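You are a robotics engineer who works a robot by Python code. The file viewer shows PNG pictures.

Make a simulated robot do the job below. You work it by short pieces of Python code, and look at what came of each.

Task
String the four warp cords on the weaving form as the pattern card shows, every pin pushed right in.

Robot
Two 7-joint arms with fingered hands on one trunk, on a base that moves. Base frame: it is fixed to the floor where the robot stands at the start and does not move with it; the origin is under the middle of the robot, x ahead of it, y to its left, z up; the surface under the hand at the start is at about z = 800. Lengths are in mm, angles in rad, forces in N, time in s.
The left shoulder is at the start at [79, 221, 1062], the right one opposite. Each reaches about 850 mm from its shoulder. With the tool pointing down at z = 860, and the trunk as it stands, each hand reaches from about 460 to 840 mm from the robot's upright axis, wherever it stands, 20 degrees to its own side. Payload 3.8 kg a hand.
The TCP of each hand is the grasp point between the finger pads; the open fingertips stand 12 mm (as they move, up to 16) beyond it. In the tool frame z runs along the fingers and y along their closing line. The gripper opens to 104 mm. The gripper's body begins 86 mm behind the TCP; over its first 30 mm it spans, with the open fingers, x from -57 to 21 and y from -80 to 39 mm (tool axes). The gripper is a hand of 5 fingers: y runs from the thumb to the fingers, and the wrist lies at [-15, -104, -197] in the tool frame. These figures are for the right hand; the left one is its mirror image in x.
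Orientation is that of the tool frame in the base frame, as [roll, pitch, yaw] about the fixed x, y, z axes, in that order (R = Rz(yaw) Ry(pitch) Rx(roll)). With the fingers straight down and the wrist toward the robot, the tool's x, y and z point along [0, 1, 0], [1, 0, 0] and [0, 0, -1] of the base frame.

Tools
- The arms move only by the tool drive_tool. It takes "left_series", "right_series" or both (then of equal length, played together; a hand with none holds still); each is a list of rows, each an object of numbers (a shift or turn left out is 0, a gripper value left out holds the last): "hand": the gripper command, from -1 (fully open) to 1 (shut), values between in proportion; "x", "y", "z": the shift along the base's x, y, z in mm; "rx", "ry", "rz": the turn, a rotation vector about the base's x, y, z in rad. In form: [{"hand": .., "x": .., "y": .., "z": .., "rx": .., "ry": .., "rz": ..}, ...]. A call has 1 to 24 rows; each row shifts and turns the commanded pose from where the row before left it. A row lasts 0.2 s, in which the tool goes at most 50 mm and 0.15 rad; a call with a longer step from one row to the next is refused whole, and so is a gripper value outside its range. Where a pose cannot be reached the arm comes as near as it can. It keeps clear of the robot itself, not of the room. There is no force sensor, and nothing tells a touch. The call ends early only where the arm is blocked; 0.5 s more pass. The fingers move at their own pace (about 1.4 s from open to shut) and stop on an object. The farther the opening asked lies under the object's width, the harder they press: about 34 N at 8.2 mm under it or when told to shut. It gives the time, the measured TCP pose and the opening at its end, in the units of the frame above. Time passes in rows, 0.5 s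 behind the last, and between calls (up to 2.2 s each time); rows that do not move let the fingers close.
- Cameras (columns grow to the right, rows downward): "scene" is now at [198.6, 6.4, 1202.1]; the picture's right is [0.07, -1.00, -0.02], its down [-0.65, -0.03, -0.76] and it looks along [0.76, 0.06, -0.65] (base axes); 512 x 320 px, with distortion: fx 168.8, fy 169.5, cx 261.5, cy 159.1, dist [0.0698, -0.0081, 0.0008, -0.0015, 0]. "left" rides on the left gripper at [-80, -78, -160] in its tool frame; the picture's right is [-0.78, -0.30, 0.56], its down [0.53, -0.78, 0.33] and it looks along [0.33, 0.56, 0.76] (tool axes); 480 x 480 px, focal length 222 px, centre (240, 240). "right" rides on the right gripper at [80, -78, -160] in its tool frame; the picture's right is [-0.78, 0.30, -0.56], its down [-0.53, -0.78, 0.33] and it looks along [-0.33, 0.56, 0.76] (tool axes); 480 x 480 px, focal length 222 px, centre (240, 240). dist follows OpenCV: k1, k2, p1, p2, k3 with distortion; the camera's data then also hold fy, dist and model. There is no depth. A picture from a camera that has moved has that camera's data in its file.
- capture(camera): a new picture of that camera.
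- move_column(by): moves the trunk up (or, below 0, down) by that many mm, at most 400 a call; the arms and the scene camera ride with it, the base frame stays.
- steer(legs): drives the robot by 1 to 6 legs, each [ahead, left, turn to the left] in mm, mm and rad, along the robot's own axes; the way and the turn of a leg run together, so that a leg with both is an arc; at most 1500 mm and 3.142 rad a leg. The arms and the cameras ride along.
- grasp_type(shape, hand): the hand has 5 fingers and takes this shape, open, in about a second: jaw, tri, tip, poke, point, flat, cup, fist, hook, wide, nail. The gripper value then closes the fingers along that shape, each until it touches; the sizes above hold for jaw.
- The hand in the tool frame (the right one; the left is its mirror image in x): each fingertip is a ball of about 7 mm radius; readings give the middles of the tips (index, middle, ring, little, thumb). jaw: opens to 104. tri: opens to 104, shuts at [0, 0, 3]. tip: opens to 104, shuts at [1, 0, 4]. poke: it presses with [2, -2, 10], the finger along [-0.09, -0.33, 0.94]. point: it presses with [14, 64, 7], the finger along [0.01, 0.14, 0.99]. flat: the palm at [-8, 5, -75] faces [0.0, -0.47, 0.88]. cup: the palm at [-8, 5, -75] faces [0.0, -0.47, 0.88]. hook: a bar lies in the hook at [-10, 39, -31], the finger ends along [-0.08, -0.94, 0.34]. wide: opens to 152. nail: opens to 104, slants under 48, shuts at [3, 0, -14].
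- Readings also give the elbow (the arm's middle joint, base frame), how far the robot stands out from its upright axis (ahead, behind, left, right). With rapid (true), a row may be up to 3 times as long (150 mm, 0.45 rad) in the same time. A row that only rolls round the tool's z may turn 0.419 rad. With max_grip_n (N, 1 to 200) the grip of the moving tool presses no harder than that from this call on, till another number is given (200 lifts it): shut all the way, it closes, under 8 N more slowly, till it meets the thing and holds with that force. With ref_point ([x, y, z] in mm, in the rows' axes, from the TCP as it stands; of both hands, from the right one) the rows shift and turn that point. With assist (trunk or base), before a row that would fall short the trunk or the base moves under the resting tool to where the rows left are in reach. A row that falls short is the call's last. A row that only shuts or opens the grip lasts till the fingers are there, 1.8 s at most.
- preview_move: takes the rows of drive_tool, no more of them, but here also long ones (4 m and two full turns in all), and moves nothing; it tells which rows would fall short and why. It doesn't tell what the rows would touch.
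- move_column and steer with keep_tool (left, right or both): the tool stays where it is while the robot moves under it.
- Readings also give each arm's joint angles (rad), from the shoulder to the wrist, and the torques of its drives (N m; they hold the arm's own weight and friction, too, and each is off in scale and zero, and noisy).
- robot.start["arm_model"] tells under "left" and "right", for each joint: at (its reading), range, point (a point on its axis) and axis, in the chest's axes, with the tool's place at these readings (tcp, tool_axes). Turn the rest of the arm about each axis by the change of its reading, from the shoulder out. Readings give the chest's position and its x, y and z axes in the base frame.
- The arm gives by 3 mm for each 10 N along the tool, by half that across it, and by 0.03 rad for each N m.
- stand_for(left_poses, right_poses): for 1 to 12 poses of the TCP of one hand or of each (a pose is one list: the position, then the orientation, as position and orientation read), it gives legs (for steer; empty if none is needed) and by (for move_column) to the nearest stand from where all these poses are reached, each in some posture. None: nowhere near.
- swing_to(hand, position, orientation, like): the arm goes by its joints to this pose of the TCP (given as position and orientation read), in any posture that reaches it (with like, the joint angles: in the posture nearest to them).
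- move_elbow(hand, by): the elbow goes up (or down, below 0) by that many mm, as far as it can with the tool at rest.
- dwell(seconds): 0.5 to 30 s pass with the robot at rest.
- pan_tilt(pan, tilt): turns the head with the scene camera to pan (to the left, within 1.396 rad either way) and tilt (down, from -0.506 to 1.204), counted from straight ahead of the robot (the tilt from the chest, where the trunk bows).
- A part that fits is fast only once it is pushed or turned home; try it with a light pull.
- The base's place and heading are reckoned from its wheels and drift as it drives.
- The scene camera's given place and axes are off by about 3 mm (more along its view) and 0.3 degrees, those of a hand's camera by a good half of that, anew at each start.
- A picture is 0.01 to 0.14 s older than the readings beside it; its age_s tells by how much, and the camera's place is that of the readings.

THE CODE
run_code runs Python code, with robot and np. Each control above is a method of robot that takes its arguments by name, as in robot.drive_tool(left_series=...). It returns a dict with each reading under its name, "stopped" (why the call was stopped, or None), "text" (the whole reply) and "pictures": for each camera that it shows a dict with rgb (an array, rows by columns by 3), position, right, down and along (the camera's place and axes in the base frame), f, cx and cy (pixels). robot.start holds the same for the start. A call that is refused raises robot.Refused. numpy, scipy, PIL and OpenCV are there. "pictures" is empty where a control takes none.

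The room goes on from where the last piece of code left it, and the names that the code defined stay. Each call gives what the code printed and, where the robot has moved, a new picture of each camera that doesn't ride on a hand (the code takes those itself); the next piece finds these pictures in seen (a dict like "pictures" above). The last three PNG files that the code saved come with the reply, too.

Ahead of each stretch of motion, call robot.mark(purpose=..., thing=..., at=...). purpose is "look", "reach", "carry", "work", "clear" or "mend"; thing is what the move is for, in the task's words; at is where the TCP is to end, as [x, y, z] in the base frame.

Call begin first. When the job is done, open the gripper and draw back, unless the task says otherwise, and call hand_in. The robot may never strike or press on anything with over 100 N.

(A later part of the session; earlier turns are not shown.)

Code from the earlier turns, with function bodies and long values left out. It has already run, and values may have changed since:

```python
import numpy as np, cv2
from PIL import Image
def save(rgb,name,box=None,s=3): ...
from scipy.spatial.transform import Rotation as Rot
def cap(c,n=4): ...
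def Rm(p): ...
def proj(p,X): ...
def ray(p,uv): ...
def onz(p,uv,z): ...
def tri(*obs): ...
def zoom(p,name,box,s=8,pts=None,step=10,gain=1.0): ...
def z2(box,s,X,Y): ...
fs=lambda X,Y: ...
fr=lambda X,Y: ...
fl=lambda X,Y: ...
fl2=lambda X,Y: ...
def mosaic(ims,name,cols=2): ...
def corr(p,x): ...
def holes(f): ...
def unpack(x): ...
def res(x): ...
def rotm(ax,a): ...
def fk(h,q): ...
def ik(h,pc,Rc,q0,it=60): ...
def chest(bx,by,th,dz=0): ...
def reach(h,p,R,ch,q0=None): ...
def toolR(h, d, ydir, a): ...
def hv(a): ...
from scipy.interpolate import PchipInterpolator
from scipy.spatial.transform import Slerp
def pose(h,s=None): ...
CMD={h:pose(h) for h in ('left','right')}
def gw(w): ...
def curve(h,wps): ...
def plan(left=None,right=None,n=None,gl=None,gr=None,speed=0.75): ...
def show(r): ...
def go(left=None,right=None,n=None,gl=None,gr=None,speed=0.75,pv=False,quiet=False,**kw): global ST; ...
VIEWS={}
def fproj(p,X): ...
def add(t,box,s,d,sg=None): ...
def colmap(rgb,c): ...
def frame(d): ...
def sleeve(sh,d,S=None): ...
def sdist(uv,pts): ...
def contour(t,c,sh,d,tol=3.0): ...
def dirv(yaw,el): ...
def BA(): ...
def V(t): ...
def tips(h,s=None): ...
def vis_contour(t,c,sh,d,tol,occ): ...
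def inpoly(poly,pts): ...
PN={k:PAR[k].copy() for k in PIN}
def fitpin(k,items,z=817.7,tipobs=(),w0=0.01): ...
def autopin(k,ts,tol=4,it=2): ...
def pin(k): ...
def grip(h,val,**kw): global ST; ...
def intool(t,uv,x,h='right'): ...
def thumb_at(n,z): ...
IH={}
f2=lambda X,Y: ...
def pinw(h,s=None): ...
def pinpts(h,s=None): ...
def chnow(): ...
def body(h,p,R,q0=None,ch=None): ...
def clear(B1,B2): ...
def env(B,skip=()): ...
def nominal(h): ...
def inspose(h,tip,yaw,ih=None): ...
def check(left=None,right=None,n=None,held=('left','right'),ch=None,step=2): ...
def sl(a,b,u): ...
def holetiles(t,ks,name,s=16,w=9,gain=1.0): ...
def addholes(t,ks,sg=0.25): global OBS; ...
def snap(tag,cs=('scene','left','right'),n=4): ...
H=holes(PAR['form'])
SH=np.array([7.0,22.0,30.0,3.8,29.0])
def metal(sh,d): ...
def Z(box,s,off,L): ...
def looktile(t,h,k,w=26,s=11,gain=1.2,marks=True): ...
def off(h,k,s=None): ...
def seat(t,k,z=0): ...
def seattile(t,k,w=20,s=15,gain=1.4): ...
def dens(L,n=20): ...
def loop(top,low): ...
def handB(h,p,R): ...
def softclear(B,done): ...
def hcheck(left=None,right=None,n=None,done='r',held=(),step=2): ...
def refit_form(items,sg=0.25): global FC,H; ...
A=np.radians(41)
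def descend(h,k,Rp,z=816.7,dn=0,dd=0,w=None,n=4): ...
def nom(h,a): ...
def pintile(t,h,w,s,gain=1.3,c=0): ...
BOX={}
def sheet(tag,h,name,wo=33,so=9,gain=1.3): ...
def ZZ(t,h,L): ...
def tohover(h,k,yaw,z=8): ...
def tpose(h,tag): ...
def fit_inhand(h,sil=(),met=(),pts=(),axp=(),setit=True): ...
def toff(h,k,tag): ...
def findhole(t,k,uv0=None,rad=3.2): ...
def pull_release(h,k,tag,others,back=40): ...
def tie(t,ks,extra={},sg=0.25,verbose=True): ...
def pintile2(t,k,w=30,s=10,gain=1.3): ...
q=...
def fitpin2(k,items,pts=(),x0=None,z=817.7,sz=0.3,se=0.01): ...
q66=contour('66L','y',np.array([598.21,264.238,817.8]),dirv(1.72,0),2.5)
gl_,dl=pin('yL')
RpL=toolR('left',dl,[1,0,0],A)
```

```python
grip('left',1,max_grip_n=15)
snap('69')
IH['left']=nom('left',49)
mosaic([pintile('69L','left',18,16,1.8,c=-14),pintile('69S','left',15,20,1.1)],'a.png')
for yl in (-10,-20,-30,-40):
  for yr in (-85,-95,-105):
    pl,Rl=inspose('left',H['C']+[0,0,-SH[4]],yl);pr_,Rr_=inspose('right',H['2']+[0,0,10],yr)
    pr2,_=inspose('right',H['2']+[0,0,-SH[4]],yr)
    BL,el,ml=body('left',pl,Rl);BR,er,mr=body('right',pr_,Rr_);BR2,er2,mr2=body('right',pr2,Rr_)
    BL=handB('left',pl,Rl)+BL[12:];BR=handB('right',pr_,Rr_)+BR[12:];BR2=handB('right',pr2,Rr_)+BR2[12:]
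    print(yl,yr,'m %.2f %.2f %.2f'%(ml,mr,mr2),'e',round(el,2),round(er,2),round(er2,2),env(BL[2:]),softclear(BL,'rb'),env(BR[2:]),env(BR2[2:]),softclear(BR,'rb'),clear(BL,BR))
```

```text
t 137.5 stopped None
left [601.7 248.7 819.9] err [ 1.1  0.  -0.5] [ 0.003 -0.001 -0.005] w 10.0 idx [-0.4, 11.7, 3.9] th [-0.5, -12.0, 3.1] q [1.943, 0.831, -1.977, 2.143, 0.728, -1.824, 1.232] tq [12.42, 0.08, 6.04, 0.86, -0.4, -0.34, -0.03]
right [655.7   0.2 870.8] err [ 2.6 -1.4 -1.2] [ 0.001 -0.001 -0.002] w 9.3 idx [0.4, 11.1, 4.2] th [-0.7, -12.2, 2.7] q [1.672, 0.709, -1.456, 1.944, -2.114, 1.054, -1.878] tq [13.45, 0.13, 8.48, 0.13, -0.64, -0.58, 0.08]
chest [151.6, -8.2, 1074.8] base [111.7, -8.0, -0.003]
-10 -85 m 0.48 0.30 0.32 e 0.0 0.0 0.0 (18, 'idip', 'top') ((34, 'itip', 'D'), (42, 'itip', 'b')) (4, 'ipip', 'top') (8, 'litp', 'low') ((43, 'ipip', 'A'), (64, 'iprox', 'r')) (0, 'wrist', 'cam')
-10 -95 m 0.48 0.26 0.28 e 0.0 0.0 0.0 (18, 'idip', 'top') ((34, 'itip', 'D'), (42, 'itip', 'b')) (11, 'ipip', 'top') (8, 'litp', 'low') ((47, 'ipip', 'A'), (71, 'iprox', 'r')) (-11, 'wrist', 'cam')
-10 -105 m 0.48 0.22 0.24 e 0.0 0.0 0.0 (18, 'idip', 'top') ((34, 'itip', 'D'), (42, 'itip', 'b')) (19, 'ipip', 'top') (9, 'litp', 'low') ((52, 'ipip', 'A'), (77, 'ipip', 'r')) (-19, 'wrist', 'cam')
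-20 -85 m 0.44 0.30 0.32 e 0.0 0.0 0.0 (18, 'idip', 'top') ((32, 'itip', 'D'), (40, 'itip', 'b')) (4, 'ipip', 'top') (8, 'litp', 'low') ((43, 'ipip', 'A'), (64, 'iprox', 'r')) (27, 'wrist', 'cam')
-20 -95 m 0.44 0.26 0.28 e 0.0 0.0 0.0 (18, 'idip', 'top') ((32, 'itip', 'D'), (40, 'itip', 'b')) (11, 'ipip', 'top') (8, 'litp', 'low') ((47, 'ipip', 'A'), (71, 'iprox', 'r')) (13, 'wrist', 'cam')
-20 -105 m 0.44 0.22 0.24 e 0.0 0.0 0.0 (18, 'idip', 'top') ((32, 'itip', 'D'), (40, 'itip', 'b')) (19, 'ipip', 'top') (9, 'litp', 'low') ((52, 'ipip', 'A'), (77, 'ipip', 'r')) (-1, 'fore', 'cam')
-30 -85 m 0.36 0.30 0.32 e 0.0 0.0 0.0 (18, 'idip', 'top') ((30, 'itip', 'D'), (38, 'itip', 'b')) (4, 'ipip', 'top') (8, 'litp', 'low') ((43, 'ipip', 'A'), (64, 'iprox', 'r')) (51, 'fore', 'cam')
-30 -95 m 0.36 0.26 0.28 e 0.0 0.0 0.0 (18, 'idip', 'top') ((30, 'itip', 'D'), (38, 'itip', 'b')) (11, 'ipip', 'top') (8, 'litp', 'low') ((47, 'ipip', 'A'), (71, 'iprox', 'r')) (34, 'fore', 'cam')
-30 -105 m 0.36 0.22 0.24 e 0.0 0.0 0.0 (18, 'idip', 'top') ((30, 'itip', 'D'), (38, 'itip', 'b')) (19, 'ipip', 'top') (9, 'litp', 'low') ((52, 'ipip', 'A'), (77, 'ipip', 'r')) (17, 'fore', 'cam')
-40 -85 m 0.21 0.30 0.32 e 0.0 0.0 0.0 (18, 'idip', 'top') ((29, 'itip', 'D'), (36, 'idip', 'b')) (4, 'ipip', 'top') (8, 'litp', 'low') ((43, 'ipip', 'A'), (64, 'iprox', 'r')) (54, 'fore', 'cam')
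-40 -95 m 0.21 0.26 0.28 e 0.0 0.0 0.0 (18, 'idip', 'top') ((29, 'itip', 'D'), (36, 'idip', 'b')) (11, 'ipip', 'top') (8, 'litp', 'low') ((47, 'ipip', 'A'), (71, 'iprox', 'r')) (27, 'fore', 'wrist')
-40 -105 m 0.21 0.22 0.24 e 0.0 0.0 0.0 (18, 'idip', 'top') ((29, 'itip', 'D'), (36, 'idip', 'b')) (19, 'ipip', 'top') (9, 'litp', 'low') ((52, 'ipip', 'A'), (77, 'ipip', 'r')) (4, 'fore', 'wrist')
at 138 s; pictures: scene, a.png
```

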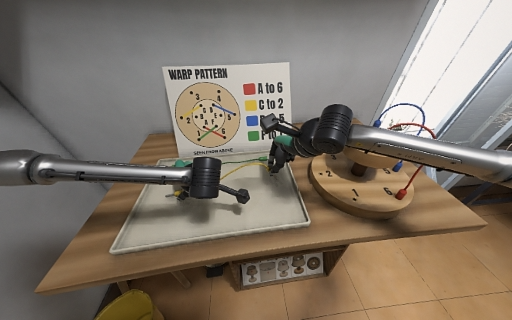

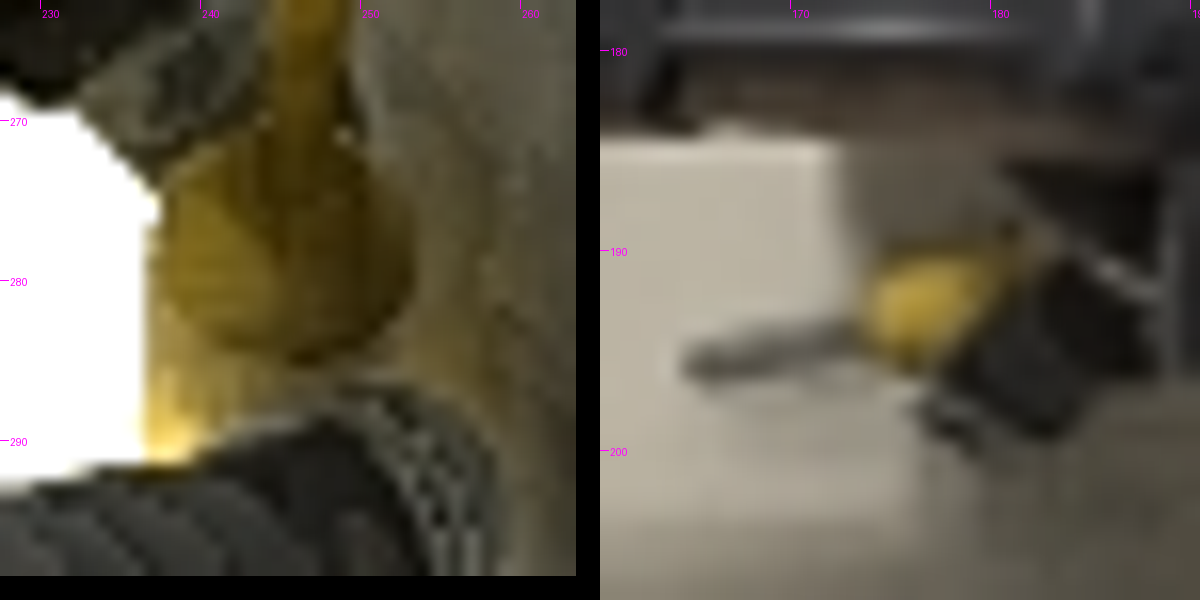

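```python
_curve0=curve
def curve(h,wps):
    if len(wps[0])<3:return _curve0(h,wps)
    ps=[CMD[h][0]]+[np.array(w[0],float) for w in wps];Rs=[CMD[h][1]]+[w[1] for w in wps];s=np.array([0]+[w[2] for w in wps],float)
    return s,PchipInterpolator(s,np.array(ps)),Slerp(s,Rot.from_matrix(np.array(Rs)))
pL,RL=inspose('left',H['C']+[0,0,28],-30);pR,RR=inspose('right',H['2']+[-22,14,18],-97)
p0,R0=CMD['right'];l0,L0=CMD['left']
Lm=inspose('left',[0,0,0],-5)[1]
print(pL,pR,Rot.from_matrix(Lm@L0.T).magnitude(),Rot.from_matrix(RR@R0.T).magnitude())
WL=[(l0+[2,-4,28],sl(L0,Lm,.03),2),([630,200,905],sl(L0,Lm,.5),8),([695,85,975],Lm,15),([742,-90,1030],sl(Lm,RL,.7),20.5),(pL,RL,24)]
WR=[(p0+[0,0,6],sl(R0,RR,.03),2),([648,-18,888],sl(R0,RR,.35),8),([635,-65,895],sl(R0,RR,.8),15),([645,-115,900],RR,20.5),(pR,RR,24)]
hcheck(WL,WR,24,done='rb',held=('left','right'),step=1)
```

```text
[ 733.658 -220.892 1025.683] [ 653.783 -131.753  903.77 ] 1.4478387832983348 1.9306027184679948
 0 | l [601. 248. 826.] m0.16 (-11, 'pin', 'table') (304, 'cam', 'r') | r [653.   2. 873.] m0.56 (4, 'pin', 'table') (105, 'fore', 'r') (72, 'wrist', 'cam') span 235
 1 | l [601. 247. 838.] m0.17 (1, 'pin', 'table') (300, 'cam', 'r') | r [653.   2. 876.] m0.55 (6, 'pin', 'table') (107, 'fore', 'r') (66, 'wrist', 'cam') span 231
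 2 | l [603. 244. 851.] m0.19 (12, 'pin', 'table') (297, 'cam', 'r') | r [653.   2. 879.] m0.53 (9, 'pin', 'table') (111, 'fore', 'r') (62, 'wrist', 'cam') span 226
 3 | l [606. 239. 863.] m0.26 (19, 'pin', 'table') (302, 'cam', 'r') | r [653.   0. 881.] m0.48 (10, 'pin', 'table') (116, 'fore', 'r') (68, 'cam', 'cam') span 221
 4 | l [610. 232. 873.] m0.30 (24, 'pin', 'table') (309, 'cam', 'r') | r [652.  -3. 883.] m0.44 (12, 'pin', 'table') (120, 'fore', 'r') (50, 'cam', 'cam') span 216
 5 | l [616. 224. 883.] m0.31 (29, 'pin', 'table') (319, 'cam', 'r') | r [651.  -7. 885.] m0.40 (13, 'pin', 'table') (124, 'fore', 'r') (42, 'cam', 'cam') span 211
 6 | l [622. 214. 892.] m0.33 (34, 'pin', 'table') (330, 'cam', 'r') | r [650. -12. 886.] m0.37 (14, 'pin', 'table') (128, 'fore', 'r') (42, 'cam', 'cam') span 206
 7 | l [628. 203. 902.] m0.35 (41, 'pin', 'table') (343, 'cam', 'r') | r [648. -17. 888.] m0.35 (16, 'pin', 'table') (131, 'fore', 'r') (51, 'cam', 'cam') span 202
 8 | l [635. 192. 912.] m0.38 (48, 'pin', 'table') (355, 'cam', 'r') | r [647. -22. 889.] m0.34 (16, 'pin', 'table') (136, 'fore', 'r') (62, 'cam', 'cam') span 197
 9 | l [644. 178. 923.] m0.42 (56, 'pin', 'table') (364, 'cam', 'r') | r [645. -28. 890.] m0.33 (17, 'pin', 'table') (143, 'fore', 'r') (74, 'cam', 'cam') span 193
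10 | l [654. 162. 934.] m0.46 (65, 'pin', 'table') (372, 'cam', 'r') | r [642. -35. 891.] m0.33 (18, 'pin', 'table') (147, 'litp', 'r') (87, 'cam', 'cam') span 188
11 | l [665. 144. 945.] m0.51 (75, 'pin', 'table') (369, 'ttip', 'r') | r [639. -42. 892.] m0.35 (19, 'pin', 'table') (148, 'litp', 'r') (99, 'cam', 'cam') span 184
12 | l [676. 125. 956.] m0.56 (85, 'pin', 'table') (349, 'ttip', 'r') | r [637. -50. 893.] m0.37 (19, 'pin', 'table') (146, 'ipip', 'r') (109, 'cam', 'cam') span 181
13 | l [687. 103. 967.] m0.61 (95, 'pin', 'table') (328, 'ttip', 'r') | r [635. -58. 894.] m0.34 (20, 'pin', 'table') (140, 'ipip', 'r') (118, 'cam', 'cam') span 178
14 | l [697.  79. 978.] m0.66 (106, 'pin', 'table') (305, 'ttip', 'r') | r [635. -67. 895.] m0.32 (21, 'pin', 'table') (134, 'ipip', 'r') (118, 'thbase', 'cam') span 175
15 | l [709.  51. 991.] m0.76 (119, 'pin', 'table') (279, 'ttip', 'r') | r [636. -77. 896.] m0.30 (22, 'pin', 'table') (126, 'ipip', 'r') (109, 'thbase', 'cam') span 171
16 | l [ 721.   18. 1005.] m0.88 (130, 'litp', 'card') (250, 'ttip', 'r') | r [638. -88. 897.] m0.29 (23, 'pin', 'table') (118, 'ipip', 'r') (103, 'thbase', 'cam') span 169
17 | l [ 732.  -19. 1018.] m0.90 (129, 'litp', 'card') (220, 'ttip', 'r') | r [640. -98. 898.] m0.27 (24, 'pin', 'table') (110, 'ipip', 'r') (98, 'thbase', 'cam') span 169
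18 | l [ 740.  -57. 1027.] m0.82 (130, 'litp', 'card') (190, 'ttip', 'r') | r [ 643. -108.  899.] m0.26 (24, 'pin', 'low') (103, 'ipip', 'r') (96, 'thbase', 'cam') span 167
19 | l [ 742.  -95. 1030.] m0.71 (99, 'pin', 'top') (160, 'pin', 'r') | r [ 645. -116.  900.] m0.25 (19, 'pin', 'low') (98, 'ipip', 'r') (94, 'thbase', 'cam') span 162
20 | l [ 741. -134. 1030.] m0.60 (66, 'pin', 'top') (128, 'ttip', 'r') | r [ 648. -122.  901.] m0.25 (17, 'pin', 'low') (92, 'ipip', 'r') (88, 'wrist', 'cam') span 159
21 | l [ 739. -175. 1029.] m0.48 (37, 'pin', 'top') (89, 'itip', 'b') | r [ 651. -127.  902.] m0.25 (16, 'pin', 'low') (86, 'ipip', 'r') (76, 'fore', 'wrist') span 161
22 | l [ 736. -206. 1027.] m0.38 (28, 'pin', 'top') (58, 'itip', 'b') | r [ 653. -130.  903.] m0.25 (17, 'pin', 'low') (83, 'ipip', 'r') (55, 'fore', 'wrist') span 167
23 | l [ 734. -221. 1026.] m0.33 (27, 'pin', 'top') (43, 'itip', 'b') | r [ 654. -132.  904.] m0.25 (18, 'pin', 'low') (81, 'ipip', 'r') (44, 'fore', 'wrist') span 171
at 138 s; pictures: none, as the robot has not moved
```

```python
out,_,_=plan(WL,WR,24);txt=robot.preview_move(**out)['text'];print(txt[:400])
if 'every row is in reach' in txt:
    robot.mark(purpose='carry',thing='yellow cord: to holes C and 2',at=list(pL))
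    r=go(WL,WR,24,max_grip_n=20)
    snap('70')
    M=mosaic([Image.fromarray(VIEWS[t]['rgb'].astype(np.uint8)).resize((720,720),Image.BICUBIC) for t in ('70L','70R')],'a.png')
```

```text
every row is in reach
left fingertips at the last pose, as now bent (base frame): [[743.0, -230.0, 1022.0], [751.0, -185.0, 1057.0], [757.0, -167.0, 1053.0], [762.0, -156.0, 1050.0], [723.0, -216.0, 1023.0]]
right fingertips at the last pose, as now bent (base frame): [[658.0, -144.0, 902.0], [607.0, -124.0, 936.0], [590.0, -120.0, 929.0], [579.0, -117.0, 922.0], [659.0, -121.0, 902.0]]
t 143.0 stopped None
left [ 734.3 -219.6 1025. ] err [ 0.6  1.3 -0.7] [ 0.001 -0.004 -0.001] w 9.8 idx [-0.4, 11.7, 3.9] th [-0.5, -12.0, 3.1] q [1.895, -0.026, -1.374, 0.819, 1.894, -0.925, 0.473] tq [17.72, 0.54, 5.82, 0.87, 0.58, 0.91, -0.08]
right [ 654.3 -132.   903.6] err [ 0.5 -0.2 -0.2] [0.002 0.001 0.008] w 8.7 idx [0.4, 11.1, 4.2] th [-0.5, -11.4, 2.2] q [2.224, 0.328, -2.096, 1.981, -1.984, 1.873, 0.4] tq [13.09, 1.09, 6.11, -2.13, -0.64, 0.88, 0.02]
chest [149.3, -7.9, 1078.1] base [111.5, -8.0, -0.003]
at 143 s; pictures: scene, a.png
```

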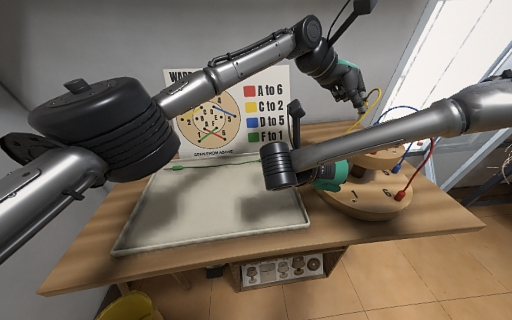

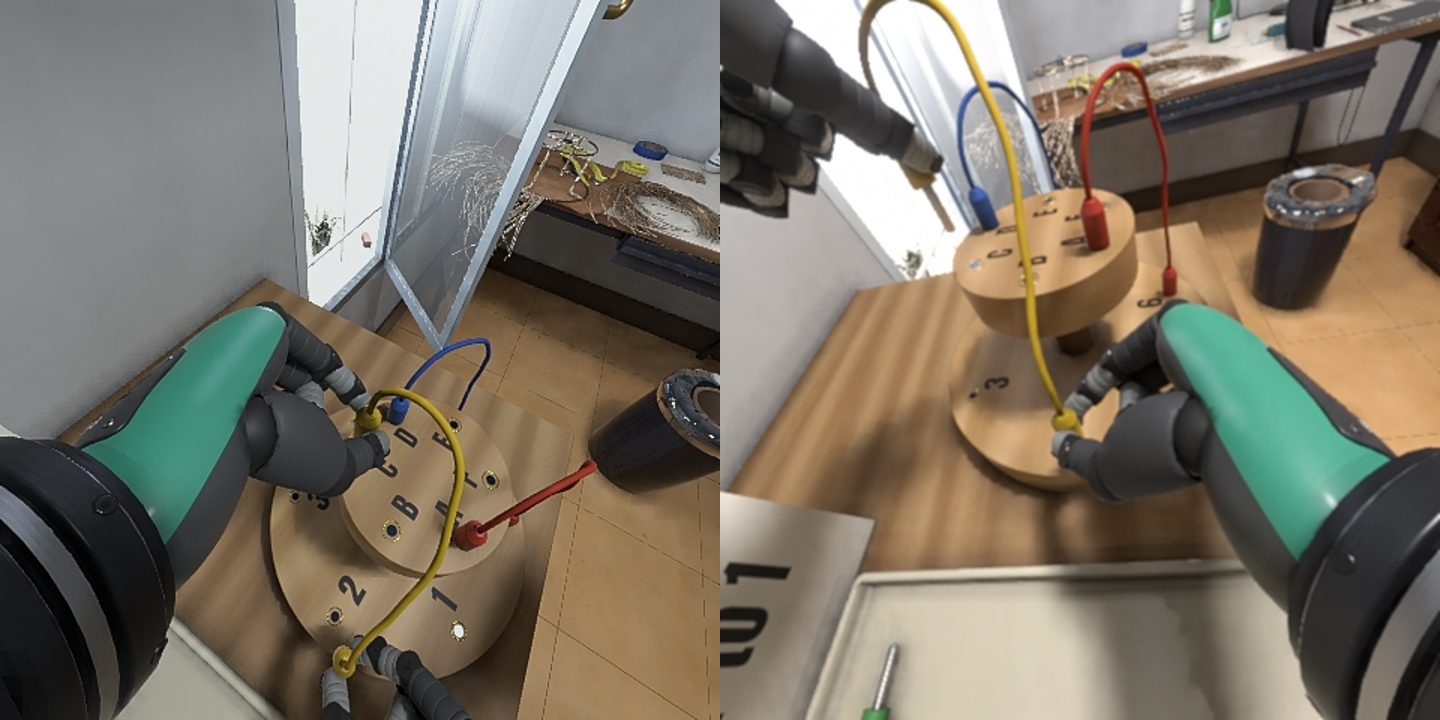

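```python
tie('70L',['B','E','F','1','2']);tie('70R',['C','B','E','3'])
holetiles('70R',['C','B','E','3'],'b.png')
sheet('70','left','a.png')
```

```text
70L [ 1.136 -0.53   0.513 -0.002  0.     0.002] {'B': [0.2, 0.1], 'E': [-0.0, -0.0], 'F': [-0.1, -0.2], '1': [-1.7, 3.9], '2': [0.4, -0.1]}
70R [ 3.102 -0.723  0.065 -0.005 -0.005 -0.003] {'C': [-0.1, 0.4], 'B': [1.7, -0.3], 'E': [-0.1, 0.0], '3': [-0.0, -0.0]}
at 143 s; pictures: b.png, a.png
```

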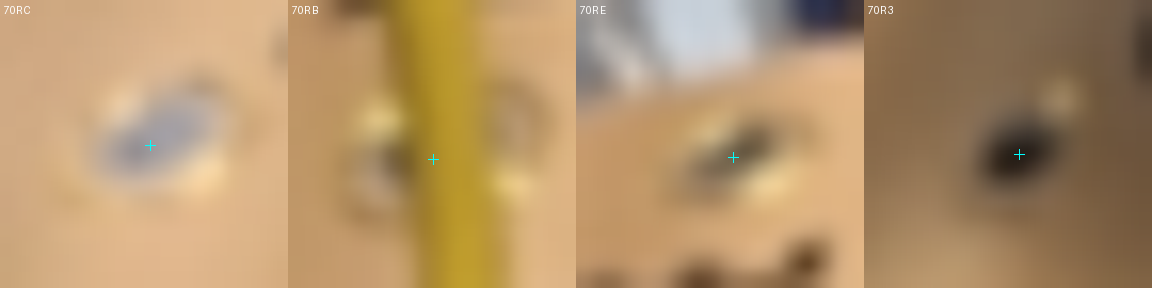

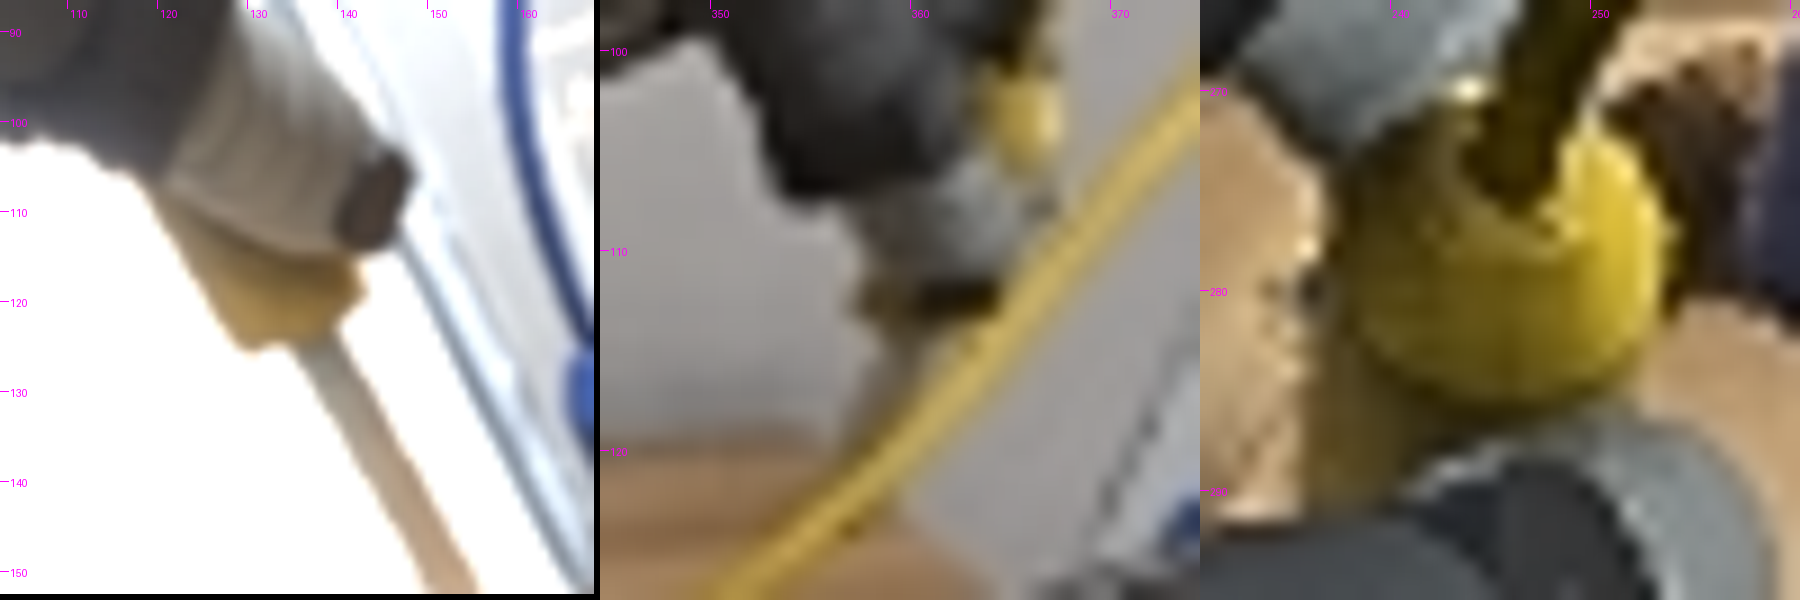

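```python
tie('70L',['B','E','F','2']);tie('70R',['C','E','3'])
ims=[pintile('70R','left',33,10,1.0,c=12),pintile('70S','left',16,20,1.3,c=4)]
mosaic(ims,'a.png');print(BOX['70Rl'],BOX['70Sl'])
print(fproj(V('70R'),[pinw('left')[0]+pinw('left')[1]*u for u in (0,SH[4])]))
```

```text
70L [ 0.989  0.251  0.415  0.     0.    -0.001] {'B': [0.1, -0.0], 'E': [0.0, 0.1], 'F': [-0.1, -0.0], '2': [0.0, -0.0]}
70R [ 1.532  0.583  0.108 -0.002 -0.    -0.001] {'C': [0.2, 0.0], 'E': [-0.1, -0.1], '3': [-0.0, 0.1]}
((111, 101), 10) ((344, 98), 20)
[[136.846 120.221]
 [154.673 152.862]]
at 143 s; pictures: a.png
```

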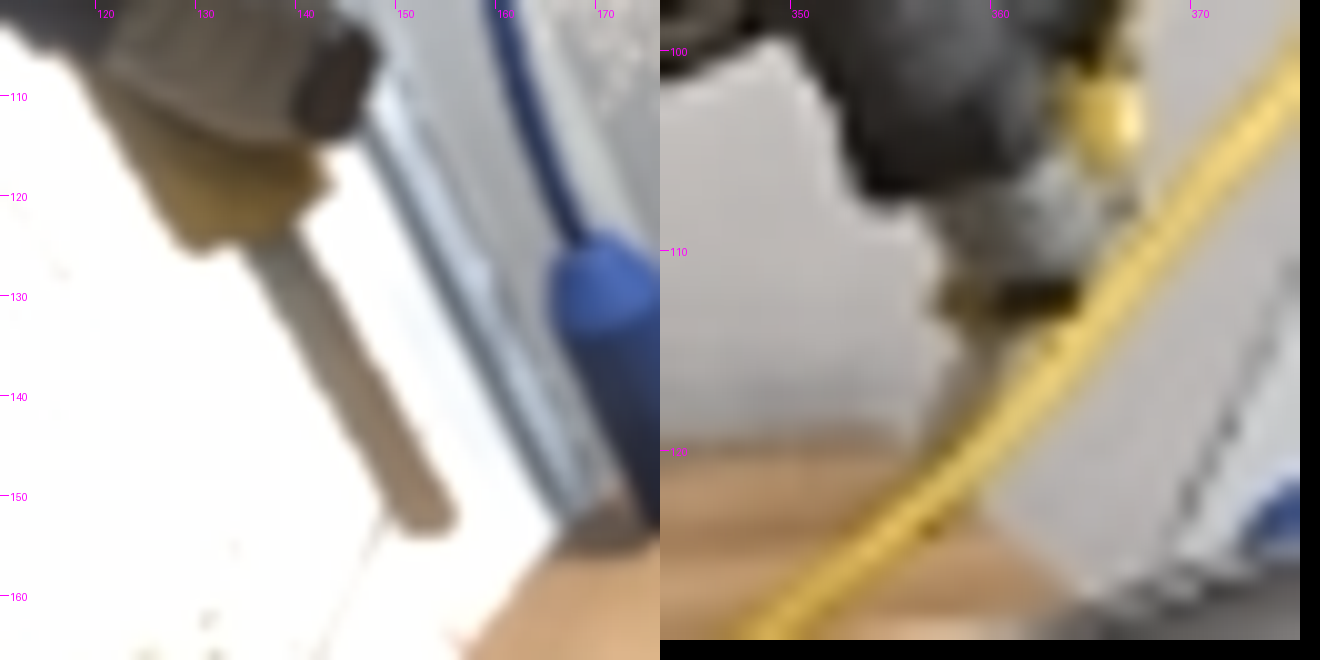

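```python
bR,sR=BOX['70Rl'];bS,sS=BOX['70Sl']
zr=lambda L:Z(bR,sR,(0,0),L);zs=lambda L:Z(bS,sS,(660,0),L)
fit_inhand('left',
 sil=[('70R',zr([(80,80),(130,165),(183,245),(333,185),(318,150)])),('70L',ZZ('70L','left',[(1325,180),(1312,370),(1303,470),(1667,245),(1642,365),(1615,140)]))],
 met=[('70R',zr([(245,252),(310,365),(385,500),(300,230),(375,360),(452,497)]))],
 pts=[('70R',SH[4],np.array(zr([(438,535)])[0]),0.6),('70L',-31,np.array(ZZ('70L','left',[(1515,180)])[0]),0.8)],
 axp=[('70S',np.array(zs([(965,390)])[0]),0.5),('70S',np.array(zs([(1105,100)])[0]),0.6)])
toff('left','C','70');off('left','C')
p,R=tohover('left','C',-30);print(p,CMD['left'][0],Rot.from_matrix(R@CMD['left'][1].T).as_rotvec())
```

```text
left sh [11.5  0.4 13.5] tip [30.4  1.6 36.4] a,b [50.4  2.2] grip at 15.3 off [ 2.2 -0.  -1.8] 
 res [ 0.   0.1 -0.6 -0.5  0.1  2.5  0.6  0.5  0.5  0.7  0.3 -1.1 -1.1 -0.5 -1.2 -0.6 -0.2  0.1  0.   0.3 -0.8 -0.5  2.2 -0.1  0.9  0.4]
left C tied tip-hole [ 2.4  0.6 25.8] shoulder-hole [ 1.7  1.8 55.6] tilt [ 1.4 -2.3] tied-read [-0.7 -0.9 -0.3]
left C tip-hole [ 3.2  1.5 26.2] shoulder-hole [ 2.4  2.7 55.9] tilt [ 1.4 -2.3]
[ 731.644 -224.274 1006.848] [ 733.658 -220.892 1025.683] [ 0.041  0.021 -0.   ]
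at 143 s; pictures: none, as the robot has not moved
```

```python
p,R=tohover('left','C',-30,z=7);p=p+[0.6,0.8,0]
robot.mark(purpose='carry',thing='yellow pin: over hole C',at=list(p))
r=go(left=[(p,R)],n=4,max_grip_n=22)
snap('71')
tie('71L',['B','E','F','2']);tie('71R',['C','E','3'])
toff('left','C','71');off('left','C')
mosaic([looktile('71R','left','C',w=36,s=9,gain=1.0),looktile('71S','left','C',w=18,s=18,gain=1.2)],'a.png')
```

```text
t 144.5 stopped None
left [ 734.9 -223.4 1005.7] err [ 2.7  0.1 -0.1] [-0.001 -0.001 -0.001] w 9.9 idx [-0.4, 11.7, 3.9] th [-0.5, -12.0, 3.1] q [1.92, -0.059, -1.459, 0.773, 1.965, -0.923, 0.457] tq [18.22, 1.52, 5.57, 0.84, 0.45, 1.01, -0.07]
right [ 654.3 -132.2  903.3] err [ 0.5 -0.4 -0.5] [0.002 0.005 0.006] w 8.7 idx [0.4, 11.1, 4.2] th [0.8, -11.1, 1.8] q [2.238, 0.326, -2.101, 1.983, -1.974, 1.868, 0.403] tq [13.32, 1.12, 6.09, -2.37, -0.7, 0.81, 0.03]
chest [152.2, -7.5, 1076.4] base [111.7, -8.0, -0.003]
71L [ 0.234  0.368 -0.77   0.001 -0.001 -0.001] {'B': [0.0, 0.1], 'E': [-0.0, -0.1], 'F': [0.0, -0.0], '2': [-0.0, -0.0]}
71R [ 3.037 -4.014  0.604 -0.009 -0.003 -0.   ] {'C': [8.9, -4.6], 'E': [-0.3, 0.0], '3': [-0.0, 0.3]}
left C tied tip-hole [ 2.2 -0.1  7.3] shoulder-hole [ 2.1 -0.1 37.1] tilt [ 0.1 -0.1] tied-read [-0.5  0.4  0.5]
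left C tip-hole [ 2.7 -0.4  6.9] shoulder-hole [ 2.6 -0.4 36.6] tilt [ 0.1 -0. ]
71R left C box (122, 125) s 9
71S left C box (338, 108) s 18
at 144 s; pictures: scene, a.png
```

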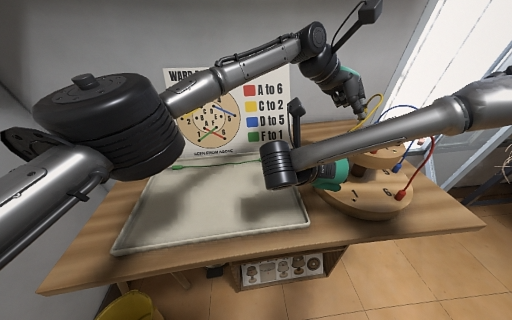

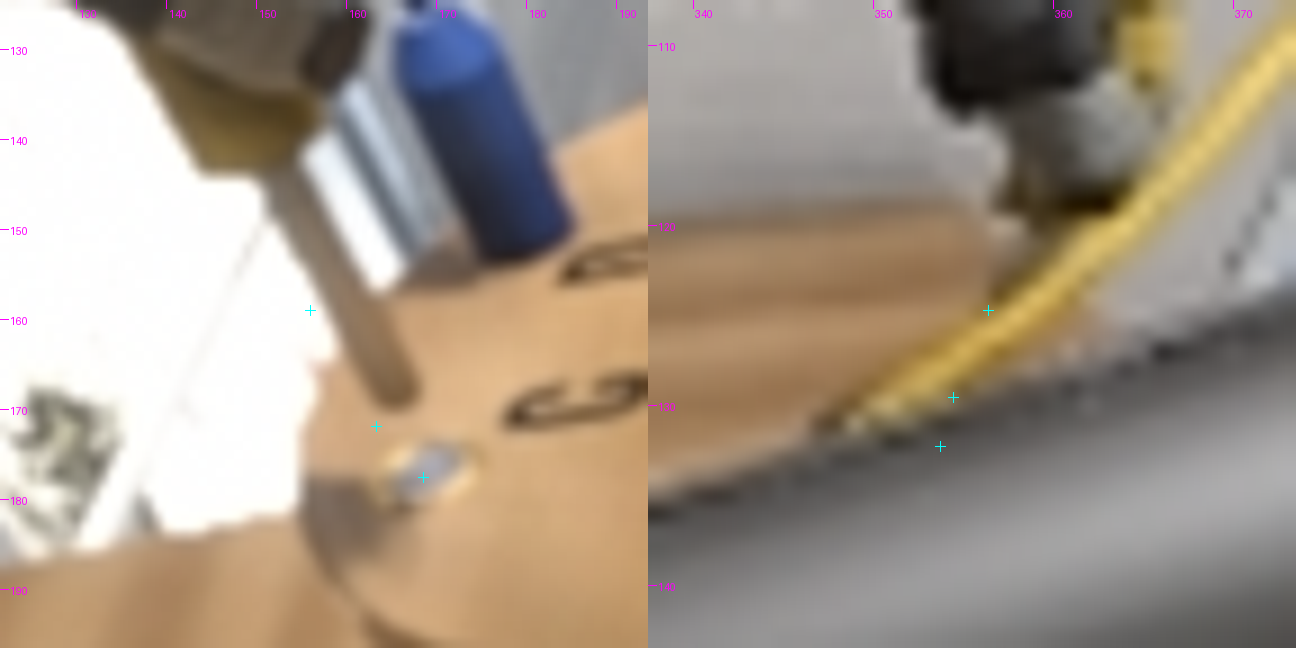

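```python
b=(122,125)
tie('71R',['E','3'],extra={'C':np.array(z2(b,9,428,470))})
P_,R_=tpose('left','71');sh,d=IH['left'];s_=P_+R_@sh;d_=R_@d
print('pred',fproj(V('71R'),[s_,s_+d_*SH[4],H['C']]),'obs',z2(b,9,278,160),z2(b,9,402,408))
zt=(s_+d_*SH[4])[2]
print(onz(V('71R'),np.array(z2(b,9,402,408)),zt)-H['C'], ray(V('71R'),np.array(z2(b,9,402,408))))
print(onz(V('70R'),np.array(zr([(438,535)])[0]),H['C'][2]+25.8)-H['C'])
```

```text
71R [ 1.707 -0.731  0.064  0.     0.001  0.001] {'E': [-0.1, -0.0], '3': [0.0, 0.0], 'C': [0.1, -0.0]}
pred [[148.733 142.962]
 [164.079 170.741]
 [169.19  176.684]] obs [152.389 142.278] [166.167 169.833]
[ 0.294 -1.396  7.337] [ 0.55  -0.706 -0.446]
[ 2.529  0.486 25.8  ]
at 144 s; pictures: none, as the robot has not moved
```

```python
p,R=CMD['left'];p2=p+[-1.0,0.5,-17]
robot.mark(purpose='work',thing='yellow pin: into hole C',at=list(p2+[0,0,-20]))
r=go(left=[(p2,R)],n=6,max_grip_n=25)
snap('72')
mosaic([looktile('72R','left','C',w=30,s=11,gain=1.1,marks=False),pintile('72L','left',18,18,1.3,c=-14)],'a.png')
```

```text
t 146.1 stopped None
left [ 733.7 -221.9  994. ] err [2.5 1.1 5.2] [-0.008 -0.009 -0.002] w 9.8 idx [-1.4, 11.3, 4.0] th [-2.3, -11.2, 2.0] q [1.892, -0.038, -1.461, 0.808, 1.948, -0.894, 0.461] tq [11.91, -0.12, 1.61, 0.7, -0.46, -1.22, -0.51]
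right [ 654.6 -132.   904.5] err [ 0.8 -0.2  0.7] [0.002 0.001 0.011] w 8.8 idx [0.4, 11.1, 4.2] th [0.4, -11.6, 1.6] q [2.238, 0.326, -2.103, 1.983, -1.974, 1.868, 0.403] tq [12.69, 0.49, 5.94, -2.3, -0.74, 0.79, 0.08]
chest [149.6, -7.1, 1076.7] base [111.8, -8.0, -0.003]
72R left C box (133, 136) s 11
at 146 s; pictures: scene, a.png
```

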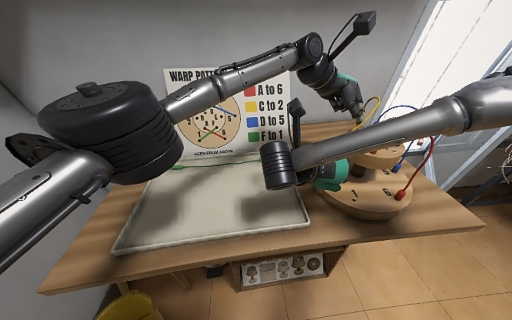

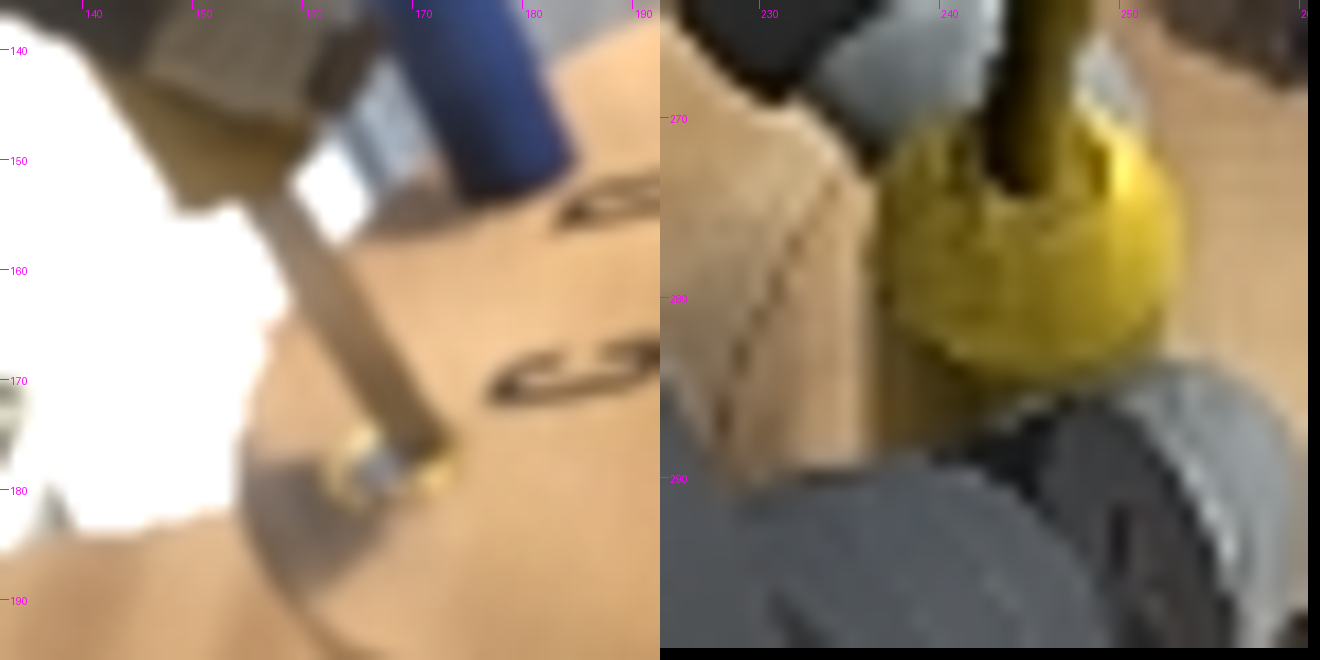

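```python
b=(133,136)
tie('72R',['E','3'],extra={'C':np.array(z2(b,11,388,463))})
tie('72L',['B','E','F','2'])
for dz in (0,1.5,3):print(dz,onz(V('72R'),np.array(z2(b,11,414,440)),H['C'][2]+dz)-H['C'])
toff('left','C','72')
mosaic([zoom(VIEWS['72R'],None,(155,164,181,190),24,pts=fproj(V('72R'),[H['C'],H['C']+[3,0,0],H['C']+[0,6,0],H['C']+[0,0,9]]),gain=1.1),zoom(VIEWS['71R'],None,(155,164,181,190),24,pts=fproj(V('71R'),H['C']),gain=1.1)],'a.png')
looktile('72S','left','C',w=18,s=18,gain=1.2).save('b.png')
```

```text
72R [ 1.923 -2.182  0.082 -0.006 -0.002 -0.001] {'E': [-0.3, 0.0], '3': [-0.0, 0.3], 'C': [0.5, -0.4]}
72L [ 1.354  0.016 -0.737  0.001  0.    -0.003] {'B': [0.0, 0.1], 'E': [0.0, -0.0], 'F': [0.0, -0.1], '2': [-0.0, -0.0]}
0 [-0.974 -2.765  0.   ]
1.5 [-2.706 -0.559  1.5  ]
3 [-4.438  1.647  3.   ]
left C tied tip-hole [ 0.6 -0.1 -4.1] shoulder-hole [ 0.3  0.2 25.7] tilt [ 0.5 -0.6] tied-read [-1.3 -0.7  0.8]
72S left C box (336, 110) s 18
at 146 s; pictures: a.png, b.png
```

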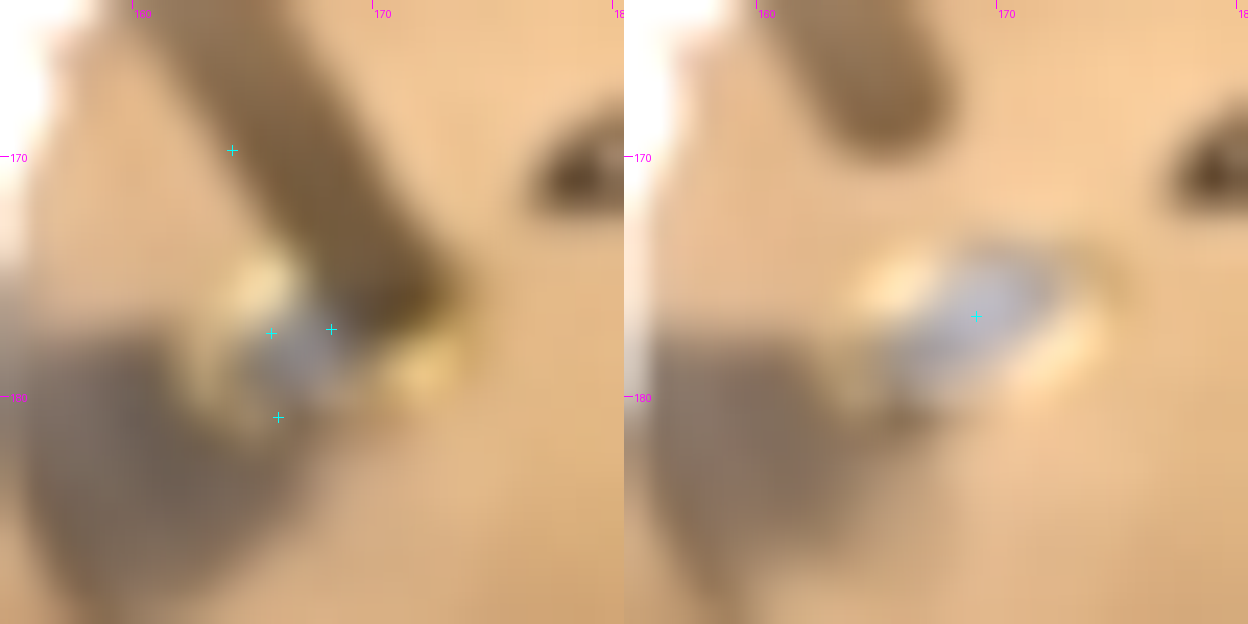

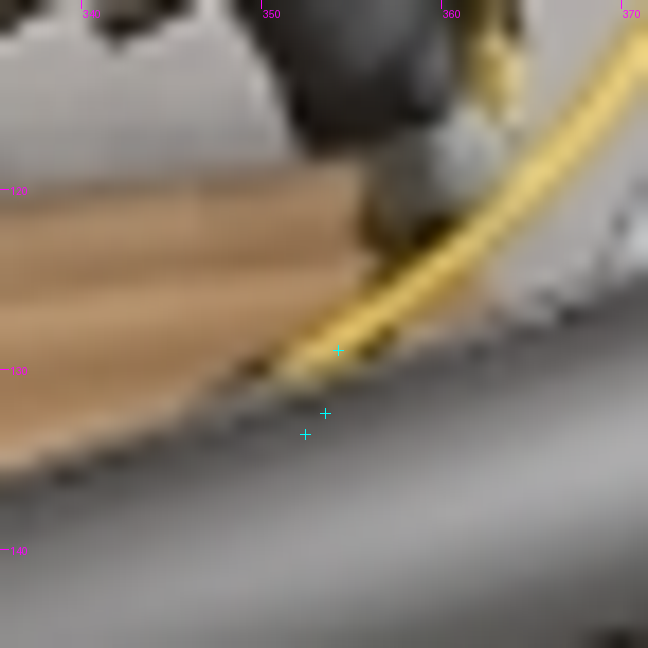

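```python
p,R=CMD['left'];p2=p+[0.8,1.8,11.5]
robot.mark(purpose='mend',thing='yellow pin: line up with hole C',at=list(p2))
r=go(left=[(p+[0,0,7],R),(p2,R)],n=4)
snap('73')
tie('73L',['B','E','F','2'])
mosaic([looktile('73R','left','C',w=28,s=12,gain=1.1,marks=False),pintile('73L','left',18,18,1.3,c=-14)],'a.png');print(BOX['73Ll'])
toff('left','C','73')
```

```text
t 147.3 stopped None
left [ 732.6 -219.1  998.4] err [ 0.6  2.1 -1.9] [-0.    -0.005 -0.002] w 9.1 idx [-1.4, 11.3, 4.0] th [-0.9, -11.6, 3.2] q [1.902, -0.04, -1.452, 0.801, 1.946, -0.916, 0.463] tq [18.4, 0.81, 5.77, 0.45, 0.57, 0.91, -0.13]
right [ 654.3 -132.5  904.9] err [ 0.5 -0.7  1.1] [0.004 0.004 0.008] w 8.8 idx [0.4, 11.1, 4.2] th [0.4, -11.6, 1.6] q [2.239, 0.326, -2.101, 1.983, -1.974, 1.868, 0.401] tq [12.39, 0.66, 5.78, -2.51, -0.74, 0.77, 0.06]
chest [150.8, -8.5, 1075.9] base [111.7, -8.0, -0.003]
73L [ 1.282  0.276 -0.676  0.001  0.001 -0.001] {'B': [0.0, 0.0], 'E': [0.0, -0.0], 'F': [0.0, -0.0], '2': [-0.0, -0.0]}
73R left C box (135, 138) s 12
((224, 265), 18)
left C tied tip-hole [-0.9  3.1  0.1] shoulder-hole [-1.   3.2 29.9] tilt [ 0.3 -0.1] tied-read [-1.4 -0.7  0.6]
at 147 s; pictures: scene, a.png
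```

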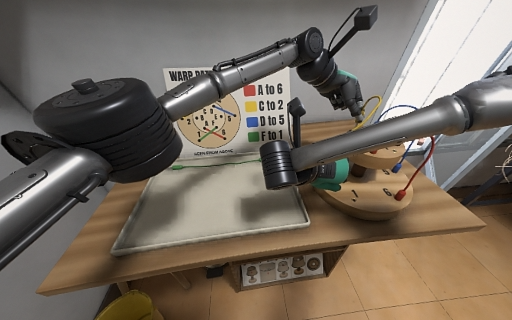

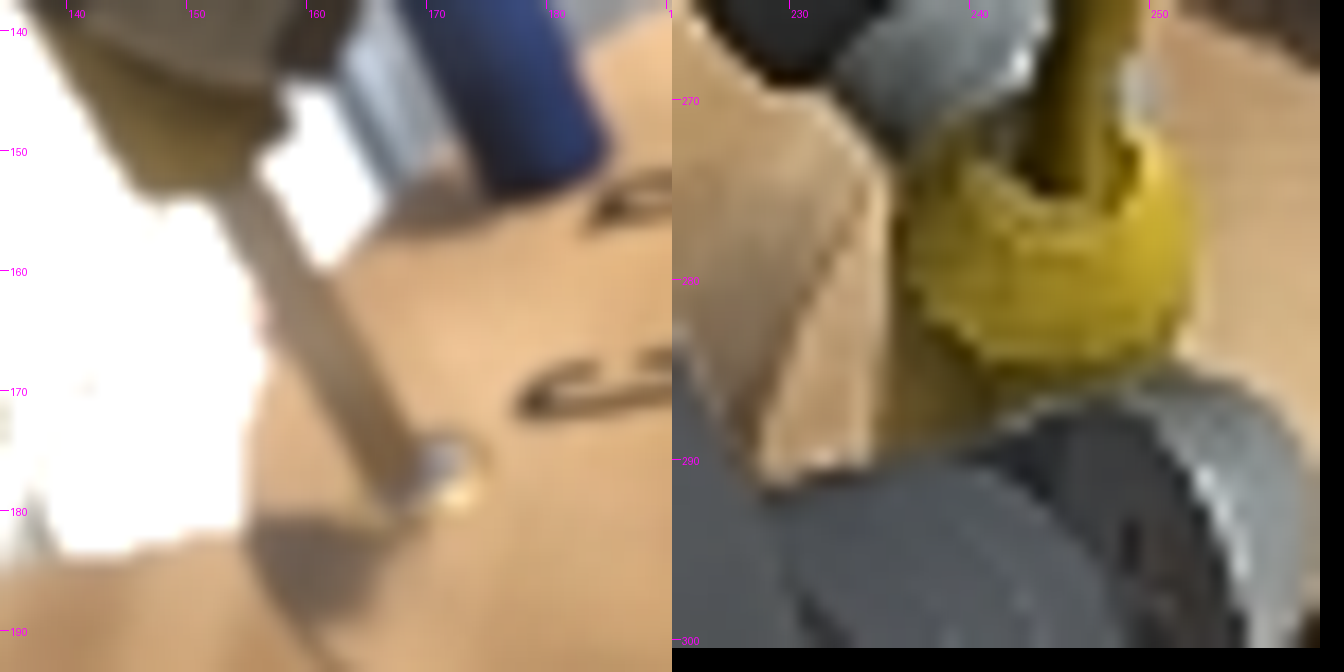

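```python
b=(135,138)
tie('73R',['E','3'],extra={'C':np.array(z2(b,12,424,474))})
P_,R_=tpose('left','73');sh,d=IH['left'];s_=P_+R_@sh;d_=R_@d
print('pred',fproj(V('73R'),[s_,s_+d_*SH[4],H['C']]),'obs sh',z2(b,12,215,165))
mosaic([zoom(VIEWS['73R'],None,(155,164,181,190),24,pts=fproj(V('73R'),[H['C'],H['C']+[3,0,0],H['C']+[0,6,0],H['C']+[0,0,9]]),gain=1.1),zoom(VIEWS['70R'],None,(140,138,166,164),24,pts=np.array(zr([(438,535)])),gain=1.0)],'a.png')
print(H['C'],V('73R')['position'],V('73L')['position'],fproj(V('73L'),[H['C'],s_+d_*SH[4]]))
```

```text
73R [-0.338  0.549 -0.649 -0.001  0.006 -0.   ] {'E': [0.2, 0.0], '3': [0.1, 0.1], 'C': [-0.2, -0.0]}
pred [[154.776 152.096]
 [169.214 178.672]
 [169.619 176.969]] obs sh [152.417 151.25 ]
[ 732.196 -222.623  951.37 ] [ 597.324  -48.93  1069.673] [ 689.581 -148.496 1179.992] [[241.531 298.124]
 [240.19  300.711]]
at 147 s; pictures: a.png
```

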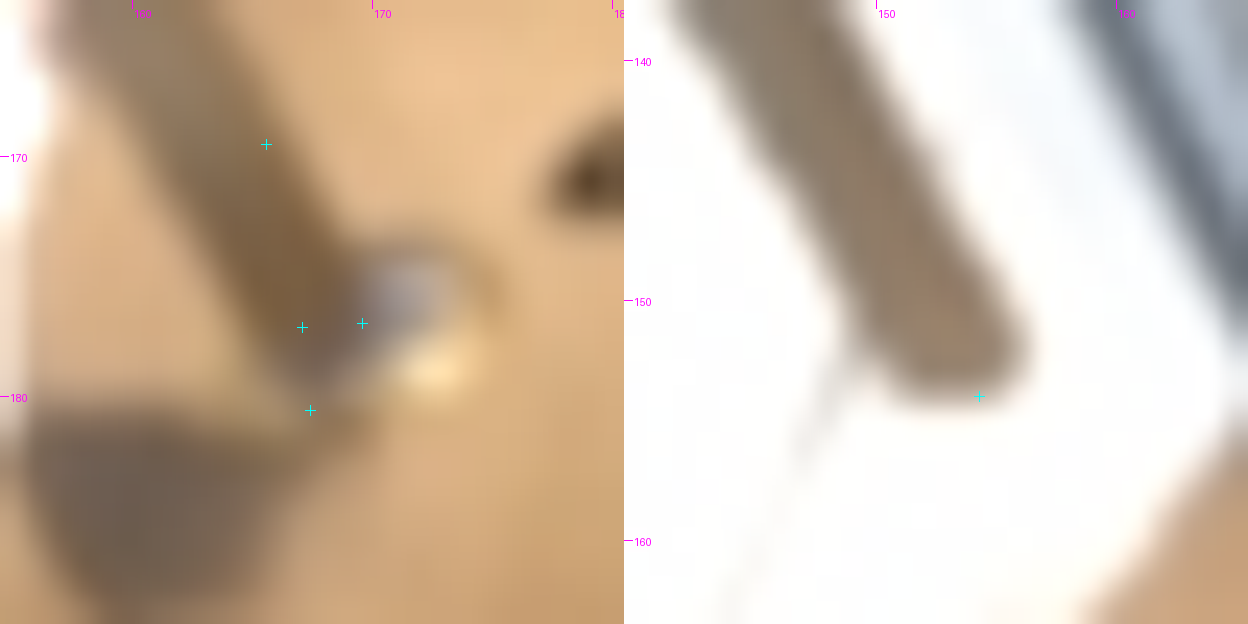

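```python
p,R=CMD['left'];p2=p+[0.3,-1.5,-8]
robot.mark(purpose='work',thing='yellow pin: into hole C',at=list(p2+[0,0,-25]))
r=go(left=[(p+[0.3,-1.3,-1.5],R),(p2,R)],n=5)
snap('74')
tie('74L',['B','E','F','2'])
mosaic([looktile('74R','left','C',w=28,s=12,gain=1.1,marks=False),pintile('74L','left',18,18,1.3,c=-14)],'a.png')
toff('left','C','74')
```

```text
t 148.8 stopped None
left [ 734.2 -221.7  992.1] err [ 1.9  1.  -0.2] [ 0.001 -0.002 -0.001] w 8.5 idx [-3.2, 2.7, 1.5] th [1.2, -4.8, 1.2] q [1.89, -0.049, -1.454, 0.792, 1.941, -0.908, 0.457] tq [18.25, 1.6, 5.55, 0.77, 0.46, 1.04, -0.07]
right [ 654.6 -131.8  902.5] err [ 0.8 -0.  -1.3] [0.004 0.004 0.008] w 8.8 idx [0.4, 11.1, 4.2] th [0.4, -11.6, 1.6] q [2.238, 0.326, -2.101, 1.983, -1.974, 1.868, 0.403] tq [13.44, 0.84, 5.94, -2.45, -0.64, 0.86, 0.06]
chest [150.9, -8.7, 1075.8] base [111.7, -8.0, -0.003]
74L [ 1.705 -0.059 -0.9    0.001  0.001 -0.001] {'B': [0.0, 0.1], 'E': [0.0, -0.0], 'F': [0.0, -0.1], '2': [-0.0, -0.0]}
74R left C box (136, 140) s 12
left C tied tip-hole [ 0.4  0.3 -5.8] shoulder-hole [ 0.4  0.3 24. ] tilt [0.1 0. ] tied-read [-1.5 -1.   1. ]
at 150 s; pictures: scene, a.png
```

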